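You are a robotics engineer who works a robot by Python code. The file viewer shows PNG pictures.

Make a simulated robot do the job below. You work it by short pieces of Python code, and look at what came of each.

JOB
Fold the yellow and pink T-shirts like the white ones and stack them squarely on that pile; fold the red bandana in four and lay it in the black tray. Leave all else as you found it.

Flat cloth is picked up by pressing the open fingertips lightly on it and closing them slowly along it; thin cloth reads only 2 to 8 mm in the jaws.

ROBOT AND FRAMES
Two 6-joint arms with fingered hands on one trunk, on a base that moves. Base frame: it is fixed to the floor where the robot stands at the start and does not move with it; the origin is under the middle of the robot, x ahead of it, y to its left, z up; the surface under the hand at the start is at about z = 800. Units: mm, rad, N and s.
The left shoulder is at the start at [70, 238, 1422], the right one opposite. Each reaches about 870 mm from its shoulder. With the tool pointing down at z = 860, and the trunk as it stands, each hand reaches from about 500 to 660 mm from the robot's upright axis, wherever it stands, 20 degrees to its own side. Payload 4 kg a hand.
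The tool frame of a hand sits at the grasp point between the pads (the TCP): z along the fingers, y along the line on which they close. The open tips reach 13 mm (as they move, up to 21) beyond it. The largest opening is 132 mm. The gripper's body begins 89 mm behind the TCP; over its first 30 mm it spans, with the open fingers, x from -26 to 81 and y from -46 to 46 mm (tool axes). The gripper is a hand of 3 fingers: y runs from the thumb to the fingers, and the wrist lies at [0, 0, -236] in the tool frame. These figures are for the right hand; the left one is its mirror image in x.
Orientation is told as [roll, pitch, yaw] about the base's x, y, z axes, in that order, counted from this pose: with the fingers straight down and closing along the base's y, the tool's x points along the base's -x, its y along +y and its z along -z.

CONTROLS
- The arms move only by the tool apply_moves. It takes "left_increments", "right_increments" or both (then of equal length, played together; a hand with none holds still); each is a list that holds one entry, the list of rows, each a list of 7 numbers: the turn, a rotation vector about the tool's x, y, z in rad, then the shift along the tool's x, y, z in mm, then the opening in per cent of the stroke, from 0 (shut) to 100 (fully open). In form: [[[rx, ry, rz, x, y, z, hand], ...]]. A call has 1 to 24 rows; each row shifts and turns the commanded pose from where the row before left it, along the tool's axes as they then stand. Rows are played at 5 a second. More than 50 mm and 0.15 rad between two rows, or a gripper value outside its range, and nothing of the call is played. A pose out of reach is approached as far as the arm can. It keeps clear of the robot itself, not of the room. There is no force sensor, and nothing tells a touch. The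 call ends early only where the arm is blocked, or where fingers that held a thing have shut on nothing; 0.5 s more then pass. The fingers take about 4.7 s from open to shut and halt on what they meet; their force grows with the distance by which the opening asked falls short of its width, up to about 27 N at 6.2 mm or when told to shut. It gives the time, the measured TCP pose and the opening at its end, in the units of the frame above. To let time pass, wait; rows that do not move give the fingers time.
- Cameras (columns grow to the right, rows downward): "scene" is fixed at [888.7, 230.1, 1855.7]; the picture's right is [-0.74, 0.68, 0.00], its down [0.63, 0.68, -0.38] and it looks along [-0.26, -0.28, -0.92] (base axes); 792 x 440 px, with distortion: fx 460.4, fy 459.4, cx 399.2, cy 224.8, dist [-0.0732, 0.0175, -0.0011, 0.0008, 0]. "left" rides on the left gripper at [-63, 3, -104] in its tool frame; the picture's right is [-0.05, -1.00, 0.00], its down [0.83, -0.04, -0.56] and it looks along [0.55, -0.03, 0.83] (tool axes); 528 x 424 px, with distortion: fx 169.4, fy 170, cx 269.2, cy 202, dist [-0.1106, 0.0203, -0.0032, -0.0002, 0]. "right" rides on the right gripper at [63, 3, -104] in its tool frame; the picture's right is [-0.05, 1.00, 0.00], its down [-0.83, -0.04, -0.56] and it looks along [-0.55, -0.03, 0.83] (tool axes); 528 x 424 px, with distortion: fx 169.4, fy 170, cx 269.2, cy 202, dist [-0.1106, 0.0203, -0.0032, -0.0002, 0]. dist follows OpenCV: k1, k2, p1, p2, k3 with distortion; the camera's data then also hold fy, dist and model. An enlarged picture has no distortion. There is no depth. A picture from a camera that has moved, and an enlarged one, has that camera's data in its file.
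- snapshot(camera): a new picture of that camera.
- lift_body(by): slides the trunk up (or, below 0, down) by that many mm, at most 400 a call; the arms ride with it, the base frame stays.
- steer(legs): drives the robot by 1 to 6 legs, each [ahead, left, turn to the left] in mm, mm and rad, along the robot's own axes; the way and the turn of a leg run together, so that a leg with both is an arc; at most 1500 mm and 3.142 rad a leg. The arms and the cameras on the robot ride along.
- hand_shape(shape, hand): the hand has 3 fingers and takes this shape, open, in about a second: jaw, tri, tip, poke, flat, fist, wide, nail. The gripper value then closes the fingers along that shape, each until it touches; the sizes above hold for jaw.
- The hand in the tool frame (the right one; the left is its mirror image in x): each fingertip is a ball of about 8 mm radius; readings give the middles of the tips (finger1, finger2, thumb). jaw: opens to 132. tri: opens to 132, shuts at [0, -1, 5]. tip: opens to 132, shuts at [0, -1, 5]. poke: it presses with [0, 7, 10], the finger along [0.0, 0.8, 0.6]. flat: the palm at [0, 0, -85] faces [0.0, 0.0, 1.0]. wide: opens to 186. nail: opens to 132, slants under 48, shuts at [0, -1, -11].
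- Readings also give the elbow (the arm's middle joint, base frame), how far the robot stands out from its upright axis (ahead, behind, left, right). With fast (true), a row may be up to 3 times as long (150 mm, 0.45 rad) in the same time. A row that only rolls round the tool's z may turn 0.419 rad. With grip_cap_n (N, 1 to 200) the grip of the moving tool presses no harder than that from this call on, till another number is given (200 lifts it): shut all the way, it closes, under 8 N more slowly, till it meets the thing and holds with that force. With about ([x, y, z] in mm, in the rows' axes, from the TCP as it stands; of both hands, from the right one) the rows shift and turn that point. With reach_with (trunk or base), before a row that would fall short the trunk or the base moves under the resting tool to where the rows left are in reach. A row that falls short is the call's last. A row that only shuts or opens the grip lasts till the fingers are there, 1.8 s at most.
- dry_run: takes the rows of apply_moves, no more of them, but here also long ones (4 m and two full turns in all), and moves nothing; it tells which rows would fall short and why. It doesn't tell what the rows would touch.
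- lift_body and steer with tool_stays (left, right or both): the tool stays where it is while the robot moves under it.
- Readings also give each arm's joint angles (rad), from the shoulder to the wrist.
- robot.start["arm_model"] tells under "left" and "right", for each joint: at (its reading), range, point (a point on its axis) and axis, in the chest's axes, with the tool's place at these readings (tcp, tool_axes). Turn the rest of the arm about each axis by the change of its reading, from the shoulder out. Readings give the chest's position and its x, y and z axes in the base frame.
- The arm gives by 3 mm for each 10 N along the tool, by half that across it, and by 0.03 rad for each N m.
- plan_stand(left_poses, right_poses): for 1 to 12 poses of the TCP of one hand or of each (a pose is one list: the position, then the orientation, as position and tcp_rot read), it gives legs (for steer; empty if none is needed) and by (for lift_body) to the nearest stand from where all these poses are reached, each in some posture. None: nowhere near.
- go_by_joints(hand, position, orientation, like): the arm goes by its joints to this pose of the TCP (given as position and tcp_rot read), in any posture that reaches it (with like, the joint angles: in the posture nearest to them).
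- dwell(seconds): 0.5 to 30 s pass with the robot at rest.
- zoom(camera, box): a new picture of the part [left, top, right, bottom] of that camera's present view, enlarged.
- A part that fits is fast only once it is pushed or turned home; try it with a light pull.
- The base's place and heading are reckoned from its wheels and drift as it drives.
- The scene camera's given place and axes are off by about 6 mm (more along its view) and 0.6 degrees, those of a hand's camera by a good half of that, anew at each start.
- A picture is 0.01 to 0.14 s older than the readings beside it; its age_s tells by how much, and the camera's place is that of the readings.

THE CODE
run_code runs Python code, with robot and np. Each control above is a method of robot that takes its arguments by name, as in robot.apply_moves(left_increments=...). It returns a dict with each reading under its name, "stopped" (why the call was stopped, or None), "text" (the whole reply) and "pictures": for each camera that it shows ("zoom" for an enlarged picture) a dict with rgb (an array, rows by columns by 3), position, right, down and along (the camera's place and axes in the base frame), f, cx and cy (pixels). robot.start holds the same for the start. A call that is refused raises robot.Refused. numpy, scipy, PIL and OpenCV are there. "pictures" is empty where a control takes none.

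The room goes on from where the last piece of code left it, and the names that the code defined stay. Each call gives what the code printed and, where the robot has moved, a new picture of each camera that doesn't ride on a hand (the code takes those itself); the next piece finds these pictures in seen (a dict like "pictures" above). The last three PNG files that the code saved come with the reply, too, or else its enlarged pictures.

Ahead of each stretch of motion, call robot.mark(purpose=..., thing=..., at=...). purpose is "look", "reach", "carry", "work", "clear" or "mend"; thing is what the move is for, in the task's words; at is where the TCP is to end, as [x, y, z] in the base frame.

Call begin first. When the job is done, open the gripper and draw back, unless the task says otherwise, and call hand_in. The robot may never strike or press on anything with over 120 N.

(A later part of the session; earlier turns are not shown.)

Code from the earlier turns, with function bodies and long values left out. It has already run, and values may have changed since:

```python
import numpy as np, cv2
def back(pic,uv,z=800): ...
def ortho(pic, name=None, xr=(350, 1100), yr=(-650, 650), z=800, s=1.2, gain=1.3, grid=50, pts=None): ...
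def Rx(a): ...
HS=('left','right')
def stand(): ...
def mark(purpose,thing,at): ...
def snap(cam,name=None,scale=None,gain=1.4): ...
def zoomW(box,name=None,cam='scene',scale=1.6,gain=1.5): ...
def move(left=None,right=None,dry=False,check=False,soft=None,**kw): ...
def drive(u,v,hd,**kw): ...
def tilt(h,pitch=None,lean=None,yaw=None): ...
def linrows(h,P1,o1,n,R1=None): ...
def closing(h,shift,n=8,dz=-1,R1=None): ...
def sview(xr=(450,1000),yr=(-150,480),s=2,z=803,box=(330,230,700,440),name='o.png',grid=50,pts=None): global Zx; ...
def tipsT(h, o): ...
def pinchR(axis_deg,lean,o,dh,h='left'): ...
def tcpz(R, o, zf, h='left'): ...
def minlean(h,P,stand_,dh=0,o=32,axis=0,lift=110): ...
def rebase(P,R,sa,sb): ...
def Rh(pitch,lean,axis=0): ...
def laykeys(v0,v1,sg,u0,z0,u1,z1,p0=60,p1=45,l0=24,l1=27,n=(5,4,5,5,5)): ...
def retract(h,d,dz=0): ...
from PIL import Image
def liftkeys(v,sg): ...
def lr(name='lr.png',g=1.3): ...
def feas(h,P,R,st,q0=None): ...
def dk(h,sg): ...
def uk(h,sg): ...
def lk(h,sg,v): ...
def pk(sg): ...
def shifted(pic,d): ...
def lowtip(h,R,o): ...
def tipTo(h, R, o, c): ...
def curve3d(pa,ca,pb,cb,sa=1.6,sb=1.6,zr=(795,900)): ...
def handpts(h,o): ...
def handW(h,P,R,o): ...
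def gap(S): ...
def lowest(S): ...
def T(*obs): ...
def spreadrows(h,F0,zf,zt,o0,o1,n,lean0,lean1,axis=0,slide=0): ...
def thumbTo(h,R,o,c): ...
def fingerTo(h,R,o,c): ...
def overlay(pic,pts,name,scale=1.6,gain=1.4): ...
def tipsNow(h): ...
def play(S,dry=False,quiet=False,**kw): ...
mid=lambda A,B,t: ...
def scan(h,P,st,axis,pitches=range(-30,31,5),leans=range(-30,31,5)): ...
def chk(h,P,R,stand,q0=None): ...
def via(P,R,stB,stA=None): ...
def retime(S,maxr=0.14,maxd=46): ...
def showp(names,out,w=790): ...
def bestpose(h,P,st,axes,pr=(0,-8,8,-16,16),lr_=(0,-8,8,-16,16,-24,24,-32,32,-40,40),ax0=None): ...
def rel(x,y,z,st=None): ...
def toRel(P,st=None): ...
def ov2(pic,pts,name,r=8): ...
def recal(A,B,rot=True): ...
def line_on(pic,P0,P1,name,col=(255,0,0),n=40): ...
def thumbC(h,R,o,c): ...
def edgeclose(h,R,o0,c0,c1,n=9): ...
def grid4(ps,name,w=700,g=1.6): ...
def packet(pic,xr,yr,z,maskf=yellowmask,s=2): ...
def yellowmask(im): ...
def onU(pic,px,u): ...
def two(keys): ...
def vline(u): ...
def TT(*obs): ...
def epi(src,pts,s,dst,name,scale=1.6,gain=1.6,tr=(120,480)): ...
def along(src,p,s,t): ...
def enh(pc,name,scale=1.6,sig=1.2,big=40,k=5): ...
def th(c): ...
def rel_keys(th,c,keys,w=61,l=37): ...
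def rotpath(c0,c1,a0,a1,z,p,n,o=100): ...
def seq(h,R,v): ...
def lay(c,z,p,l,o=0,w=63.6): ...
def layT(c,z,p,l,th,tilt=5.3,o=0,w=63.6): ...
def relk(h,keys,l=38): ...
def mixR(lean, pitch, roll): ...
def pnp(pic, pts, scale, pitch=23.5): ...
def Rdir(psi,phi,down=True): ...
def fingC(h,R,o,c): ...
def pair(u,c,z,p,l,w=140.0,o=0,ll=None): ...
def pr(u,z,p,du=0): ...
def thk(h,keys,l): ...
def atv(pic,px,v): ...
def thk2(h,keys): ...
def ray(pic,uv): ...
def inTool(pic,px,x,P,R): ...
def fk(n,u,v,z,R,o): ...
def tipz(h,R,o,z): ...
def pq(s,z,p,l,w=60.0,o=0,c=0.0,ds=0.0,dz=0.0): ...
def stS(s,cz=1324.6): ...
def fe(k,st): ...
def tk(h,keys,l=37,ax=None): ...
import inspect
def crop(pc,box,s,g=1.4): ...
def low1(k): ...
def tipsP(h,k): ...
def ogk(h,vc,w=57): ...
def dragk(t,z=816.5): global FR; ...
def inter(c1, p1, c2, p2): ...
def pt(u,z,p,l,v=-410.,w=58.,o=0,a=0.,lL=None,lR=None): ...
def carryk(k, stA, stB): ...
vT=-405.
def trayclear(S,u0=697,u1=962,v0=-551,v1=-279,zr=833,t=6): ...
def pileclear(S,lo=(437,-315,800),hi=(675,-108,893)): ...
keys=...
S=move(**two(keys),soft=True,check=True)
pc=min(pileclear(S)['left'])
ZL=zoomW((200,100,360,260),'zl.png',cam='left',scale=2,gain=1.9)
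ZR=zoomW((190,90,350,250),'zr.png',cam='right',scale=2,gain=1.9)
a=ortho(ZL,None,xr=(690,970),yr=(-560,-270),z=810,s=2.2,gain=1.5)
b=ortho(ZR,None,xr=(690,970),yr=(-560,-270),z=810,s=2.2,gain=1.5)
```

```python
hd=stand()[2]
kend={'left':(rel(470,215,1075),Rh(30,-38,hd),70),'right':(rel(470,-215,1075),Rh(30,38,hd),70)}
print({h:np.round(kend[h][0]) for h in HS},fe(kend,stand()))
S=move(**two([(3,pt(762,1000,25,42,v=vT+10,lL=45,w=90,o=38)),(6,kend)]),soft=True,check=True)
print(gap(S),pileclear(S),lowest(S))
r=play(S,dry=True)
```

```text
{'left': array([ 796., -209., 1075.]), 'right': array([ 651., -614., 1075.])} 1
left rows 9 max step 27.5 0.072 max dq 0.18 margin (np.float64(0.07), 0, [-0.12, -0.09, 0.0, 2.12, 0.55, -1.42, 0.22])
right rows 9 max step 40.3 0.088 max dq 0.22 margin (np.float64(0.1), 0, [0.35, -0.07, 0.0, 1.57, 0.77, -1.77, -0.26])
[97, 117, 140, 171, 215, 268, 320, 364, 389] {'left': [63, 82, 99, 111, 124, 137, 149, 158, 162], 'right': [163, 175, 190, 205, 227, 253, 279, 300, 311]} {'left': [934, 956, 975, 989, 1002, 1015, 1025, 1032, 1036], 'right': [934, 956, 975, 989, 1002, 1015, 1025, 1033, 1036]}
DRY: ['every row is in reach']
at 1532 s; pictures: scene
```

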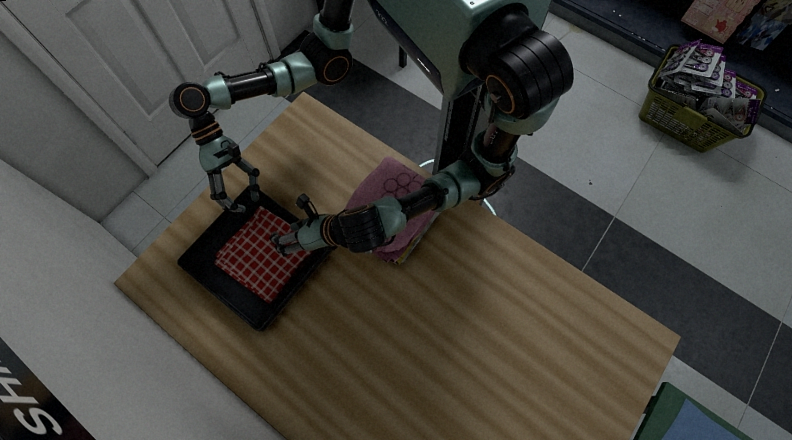

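```python
sc=snap('scene')
print('door wall foot',np.round(back(sc,np.array([150,178.]),0)[0]),np.round(back(sc,np.array([270,68.]),0)[0]),'stool leg',np.round(back(sc,np.array([403,66.]),0)[0]))
mark('clear','red bandana',kend['left'][0])
play(S)
q=rel(-300,0,0)
mark('clear','red bandana',rel(170,215,1075))
r=drive(q[0],q[1],stand()[2])
Zx=zoomW((160,130,470,345),'z1.png',gain=1.7)
Lx=snap('left','l.png');Rx_=snap('right','r.png')
```

```text
door wall foot [  806. -1472.     0.] [   -6. -1463.     0.] stool leg [-424. -917.    0.]
l [ 795.4 -207.1 1075.6] err [-0.8  2.4  0.6] rot [-0.01  0.   -0.  ] open 90.2 tips [[-11.6, 54.9, 4.0], [11.8, 53.4, 6.6], [0.0, -55.0, 5.6]]
r [ 649.9 -611.2 1075.7] err [-1.1  3.   0.7] rot [-0. -0. -0.] open 90.7 tips [[12.2, 53.5, 6.3], [-12.1, 54.3, 5.9], [-0.4, -55.1, 3.7]]
stand [ 281.3 -253.1  -19.7 1324.5] t 1533.8 stopped None
l [ 510.2 -105.8 1075.2] err [0. 0. 0.] rot [0. 0. 0.] open 91.0 tips [[-11.6, 54.9, 4.0], [11.8, 53.4, 6.6], [0.0, -55.0, 5.6]]
r [ 365.9 -510.3 1075.3] err [0. 0. 0.] rot [0. 0. 0.] open 91.3 tips [[12.0, 54.2, 4.9], [-12.1, 54.3, 5.9], [-0.4, -55.1, 3.7]]
stand [  -3.7 -158.5  -19.7 1324.6] t 1536.5 stopped None
at 1536 s; pictures: scene, z1.png, l.png, r.png
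```

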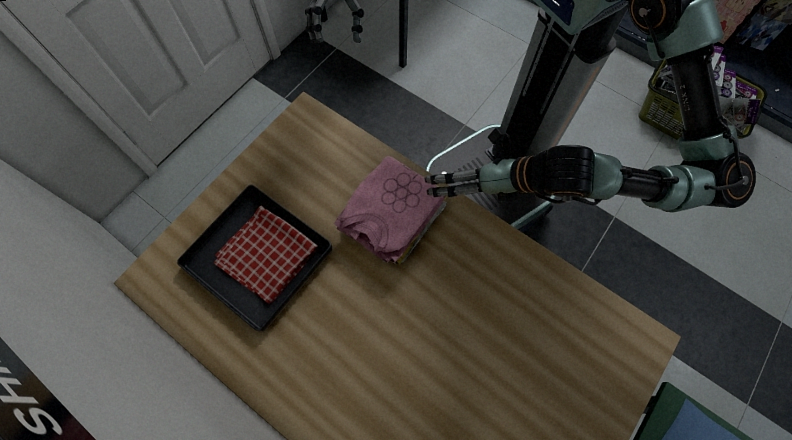

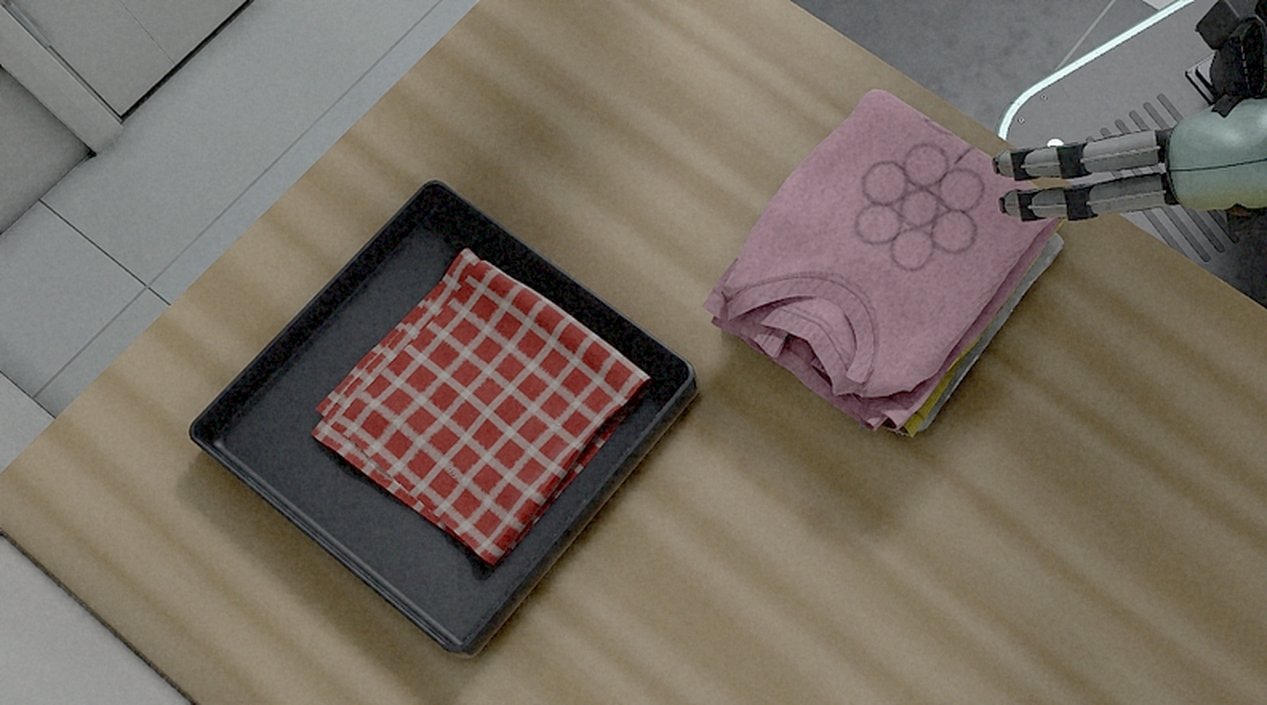

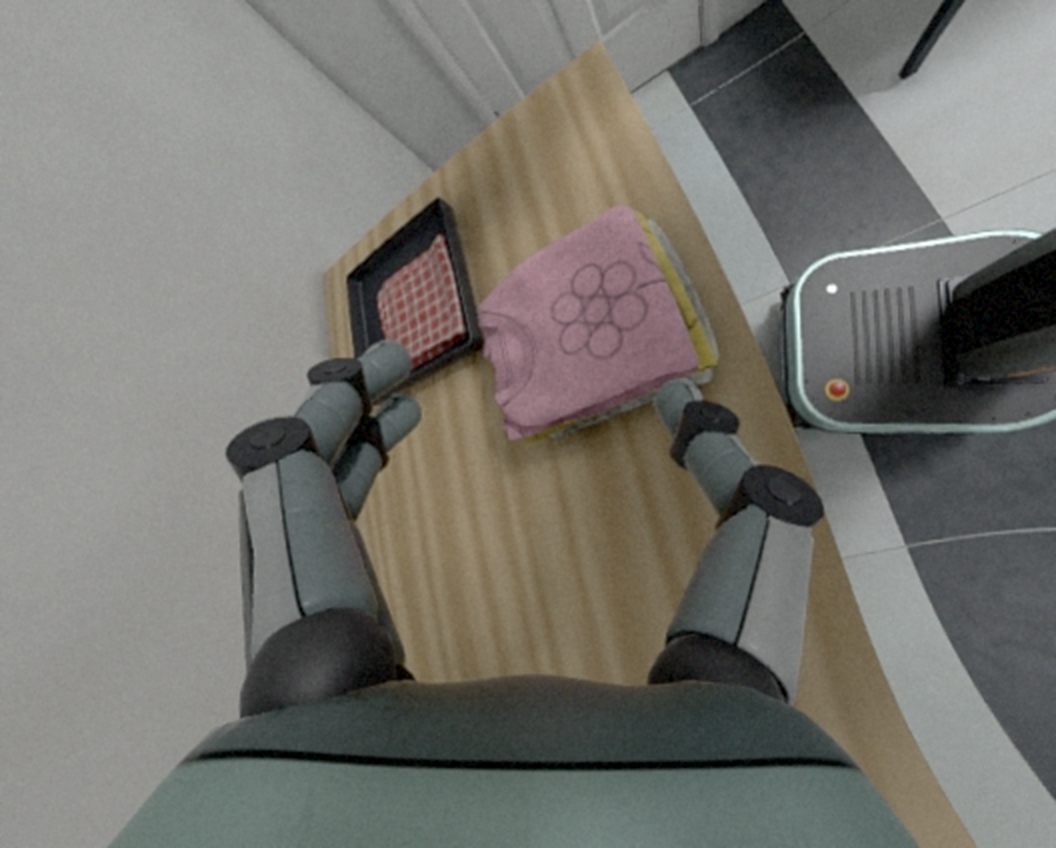

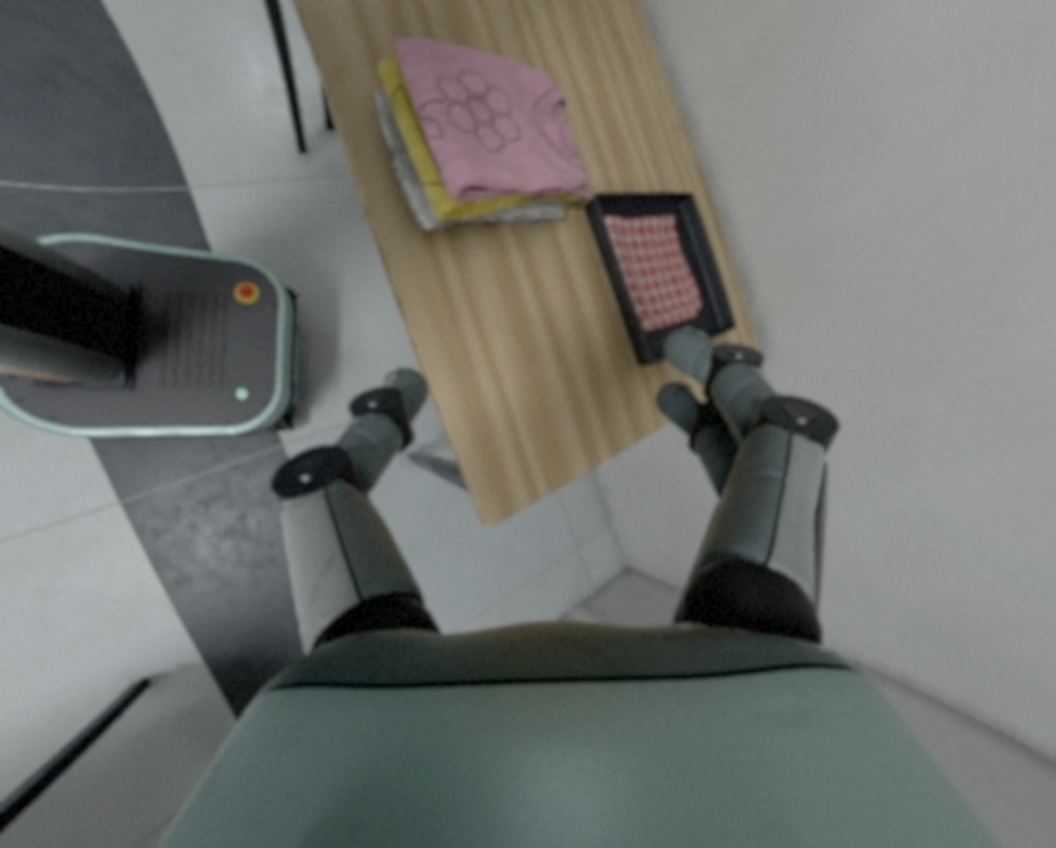

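```python
s0=robot.start['pictures']['scene']['rgb']; s1=snap('scene')['rgb']
g=lambda im:np.clip(255*(im/255.)**(1/1.5),0,255).astype(np.uint8)
Image.fromarray(cv2.resize(np.vstack([g(s0),g(s1)]),None,fx=1.4,fy=1.4)).save('cmp.png')
ZL=zoomW((225,90,375,230),'zl.png',cam='left',scale=1.7,gain=1.4)
ZR=zoomW((175,5,315,125),'zr.png',cam='right',scale=1.7,gain=1.4)
```

```text
at 1536 s; pictures: cmp.png, zl.png, zr.png
```

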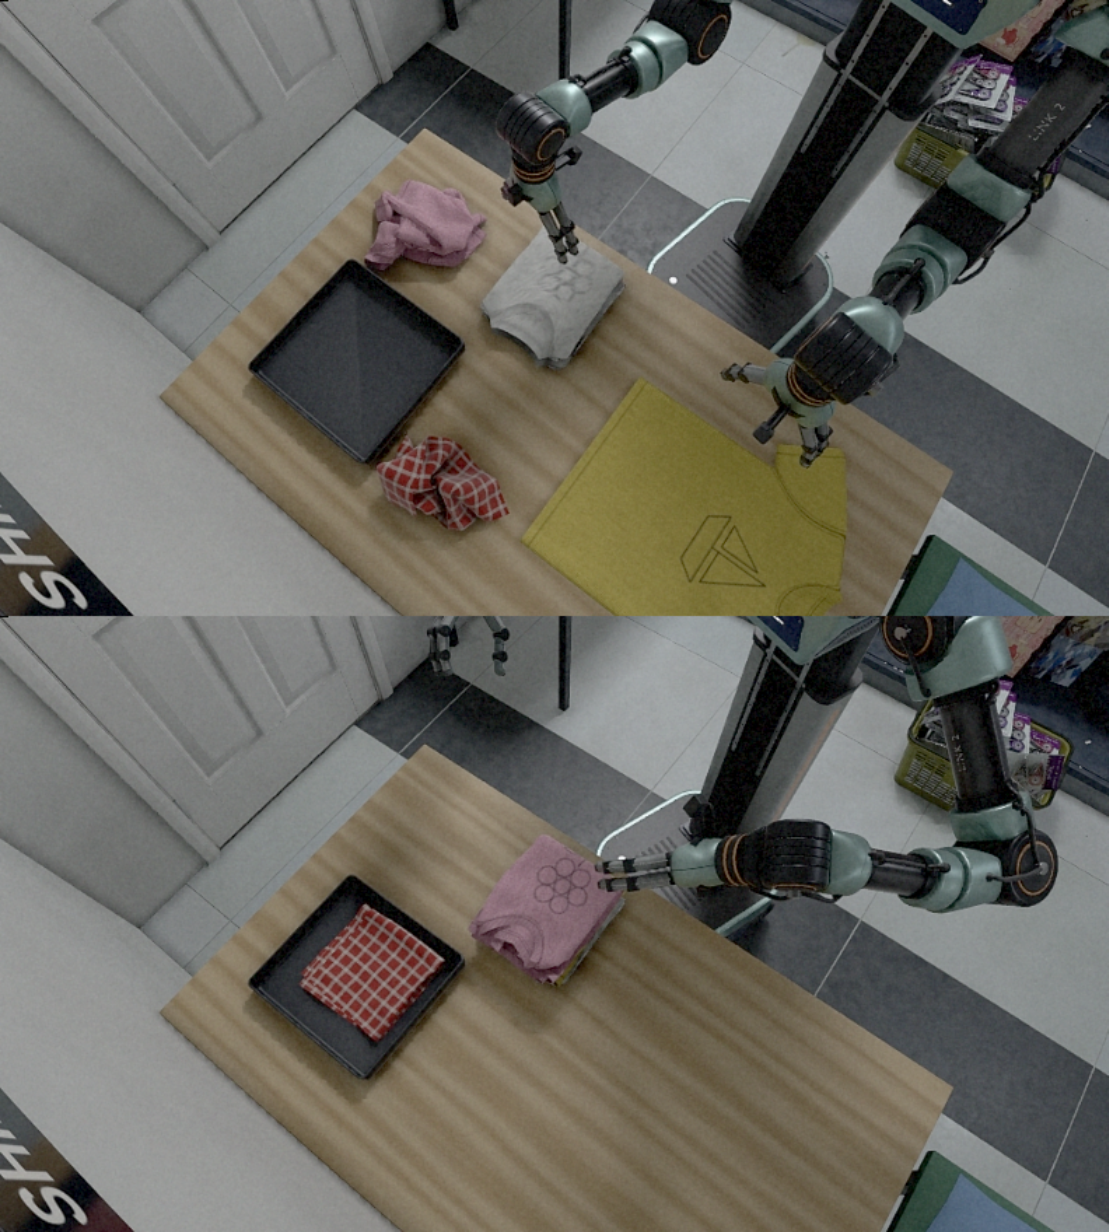

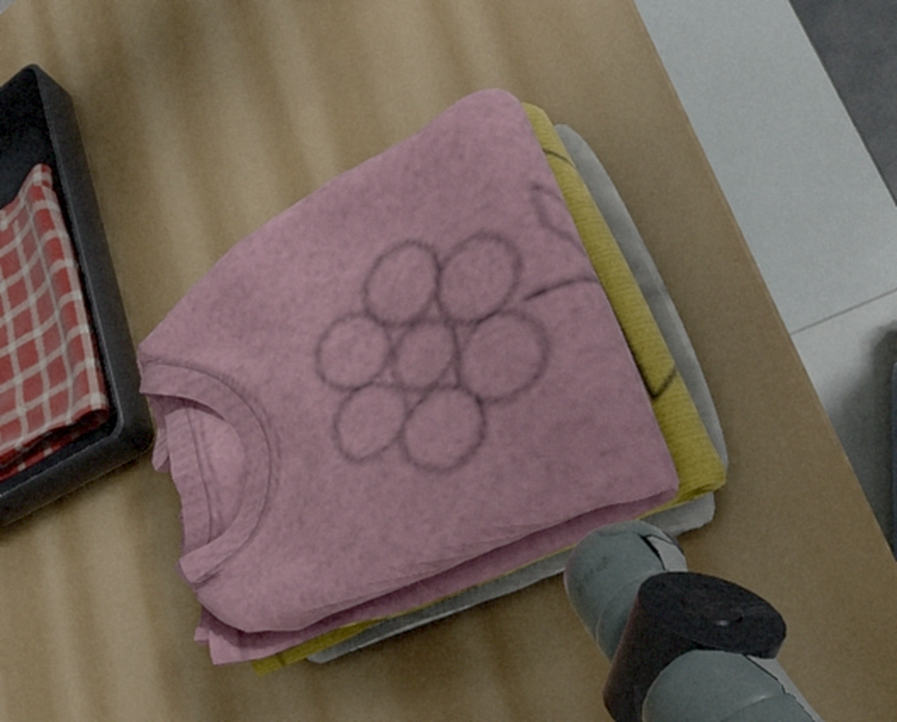

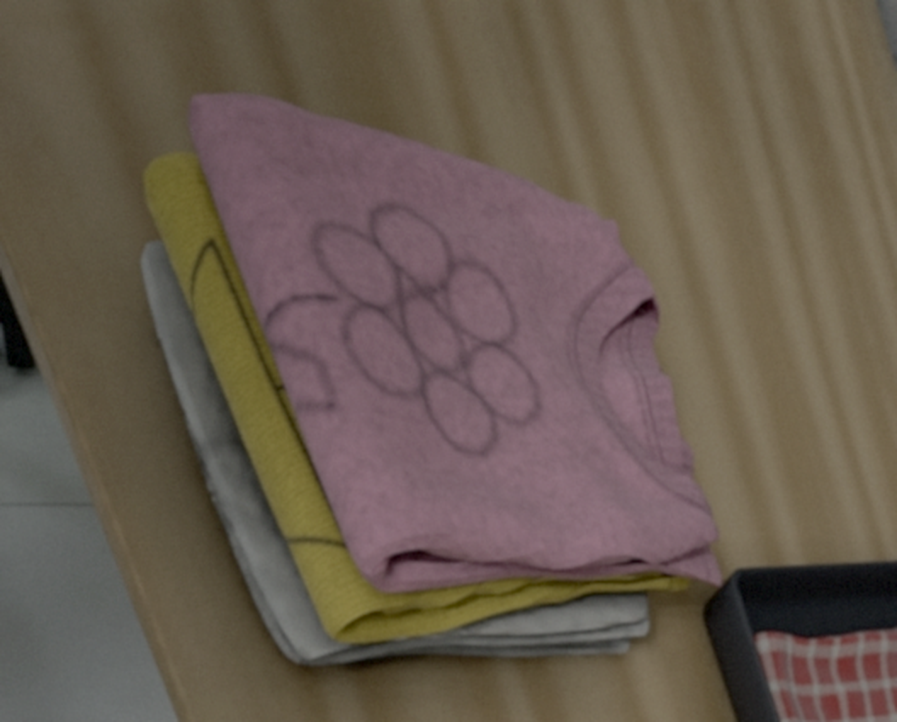

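Request:
hand_in()

```text
Handed in.
```

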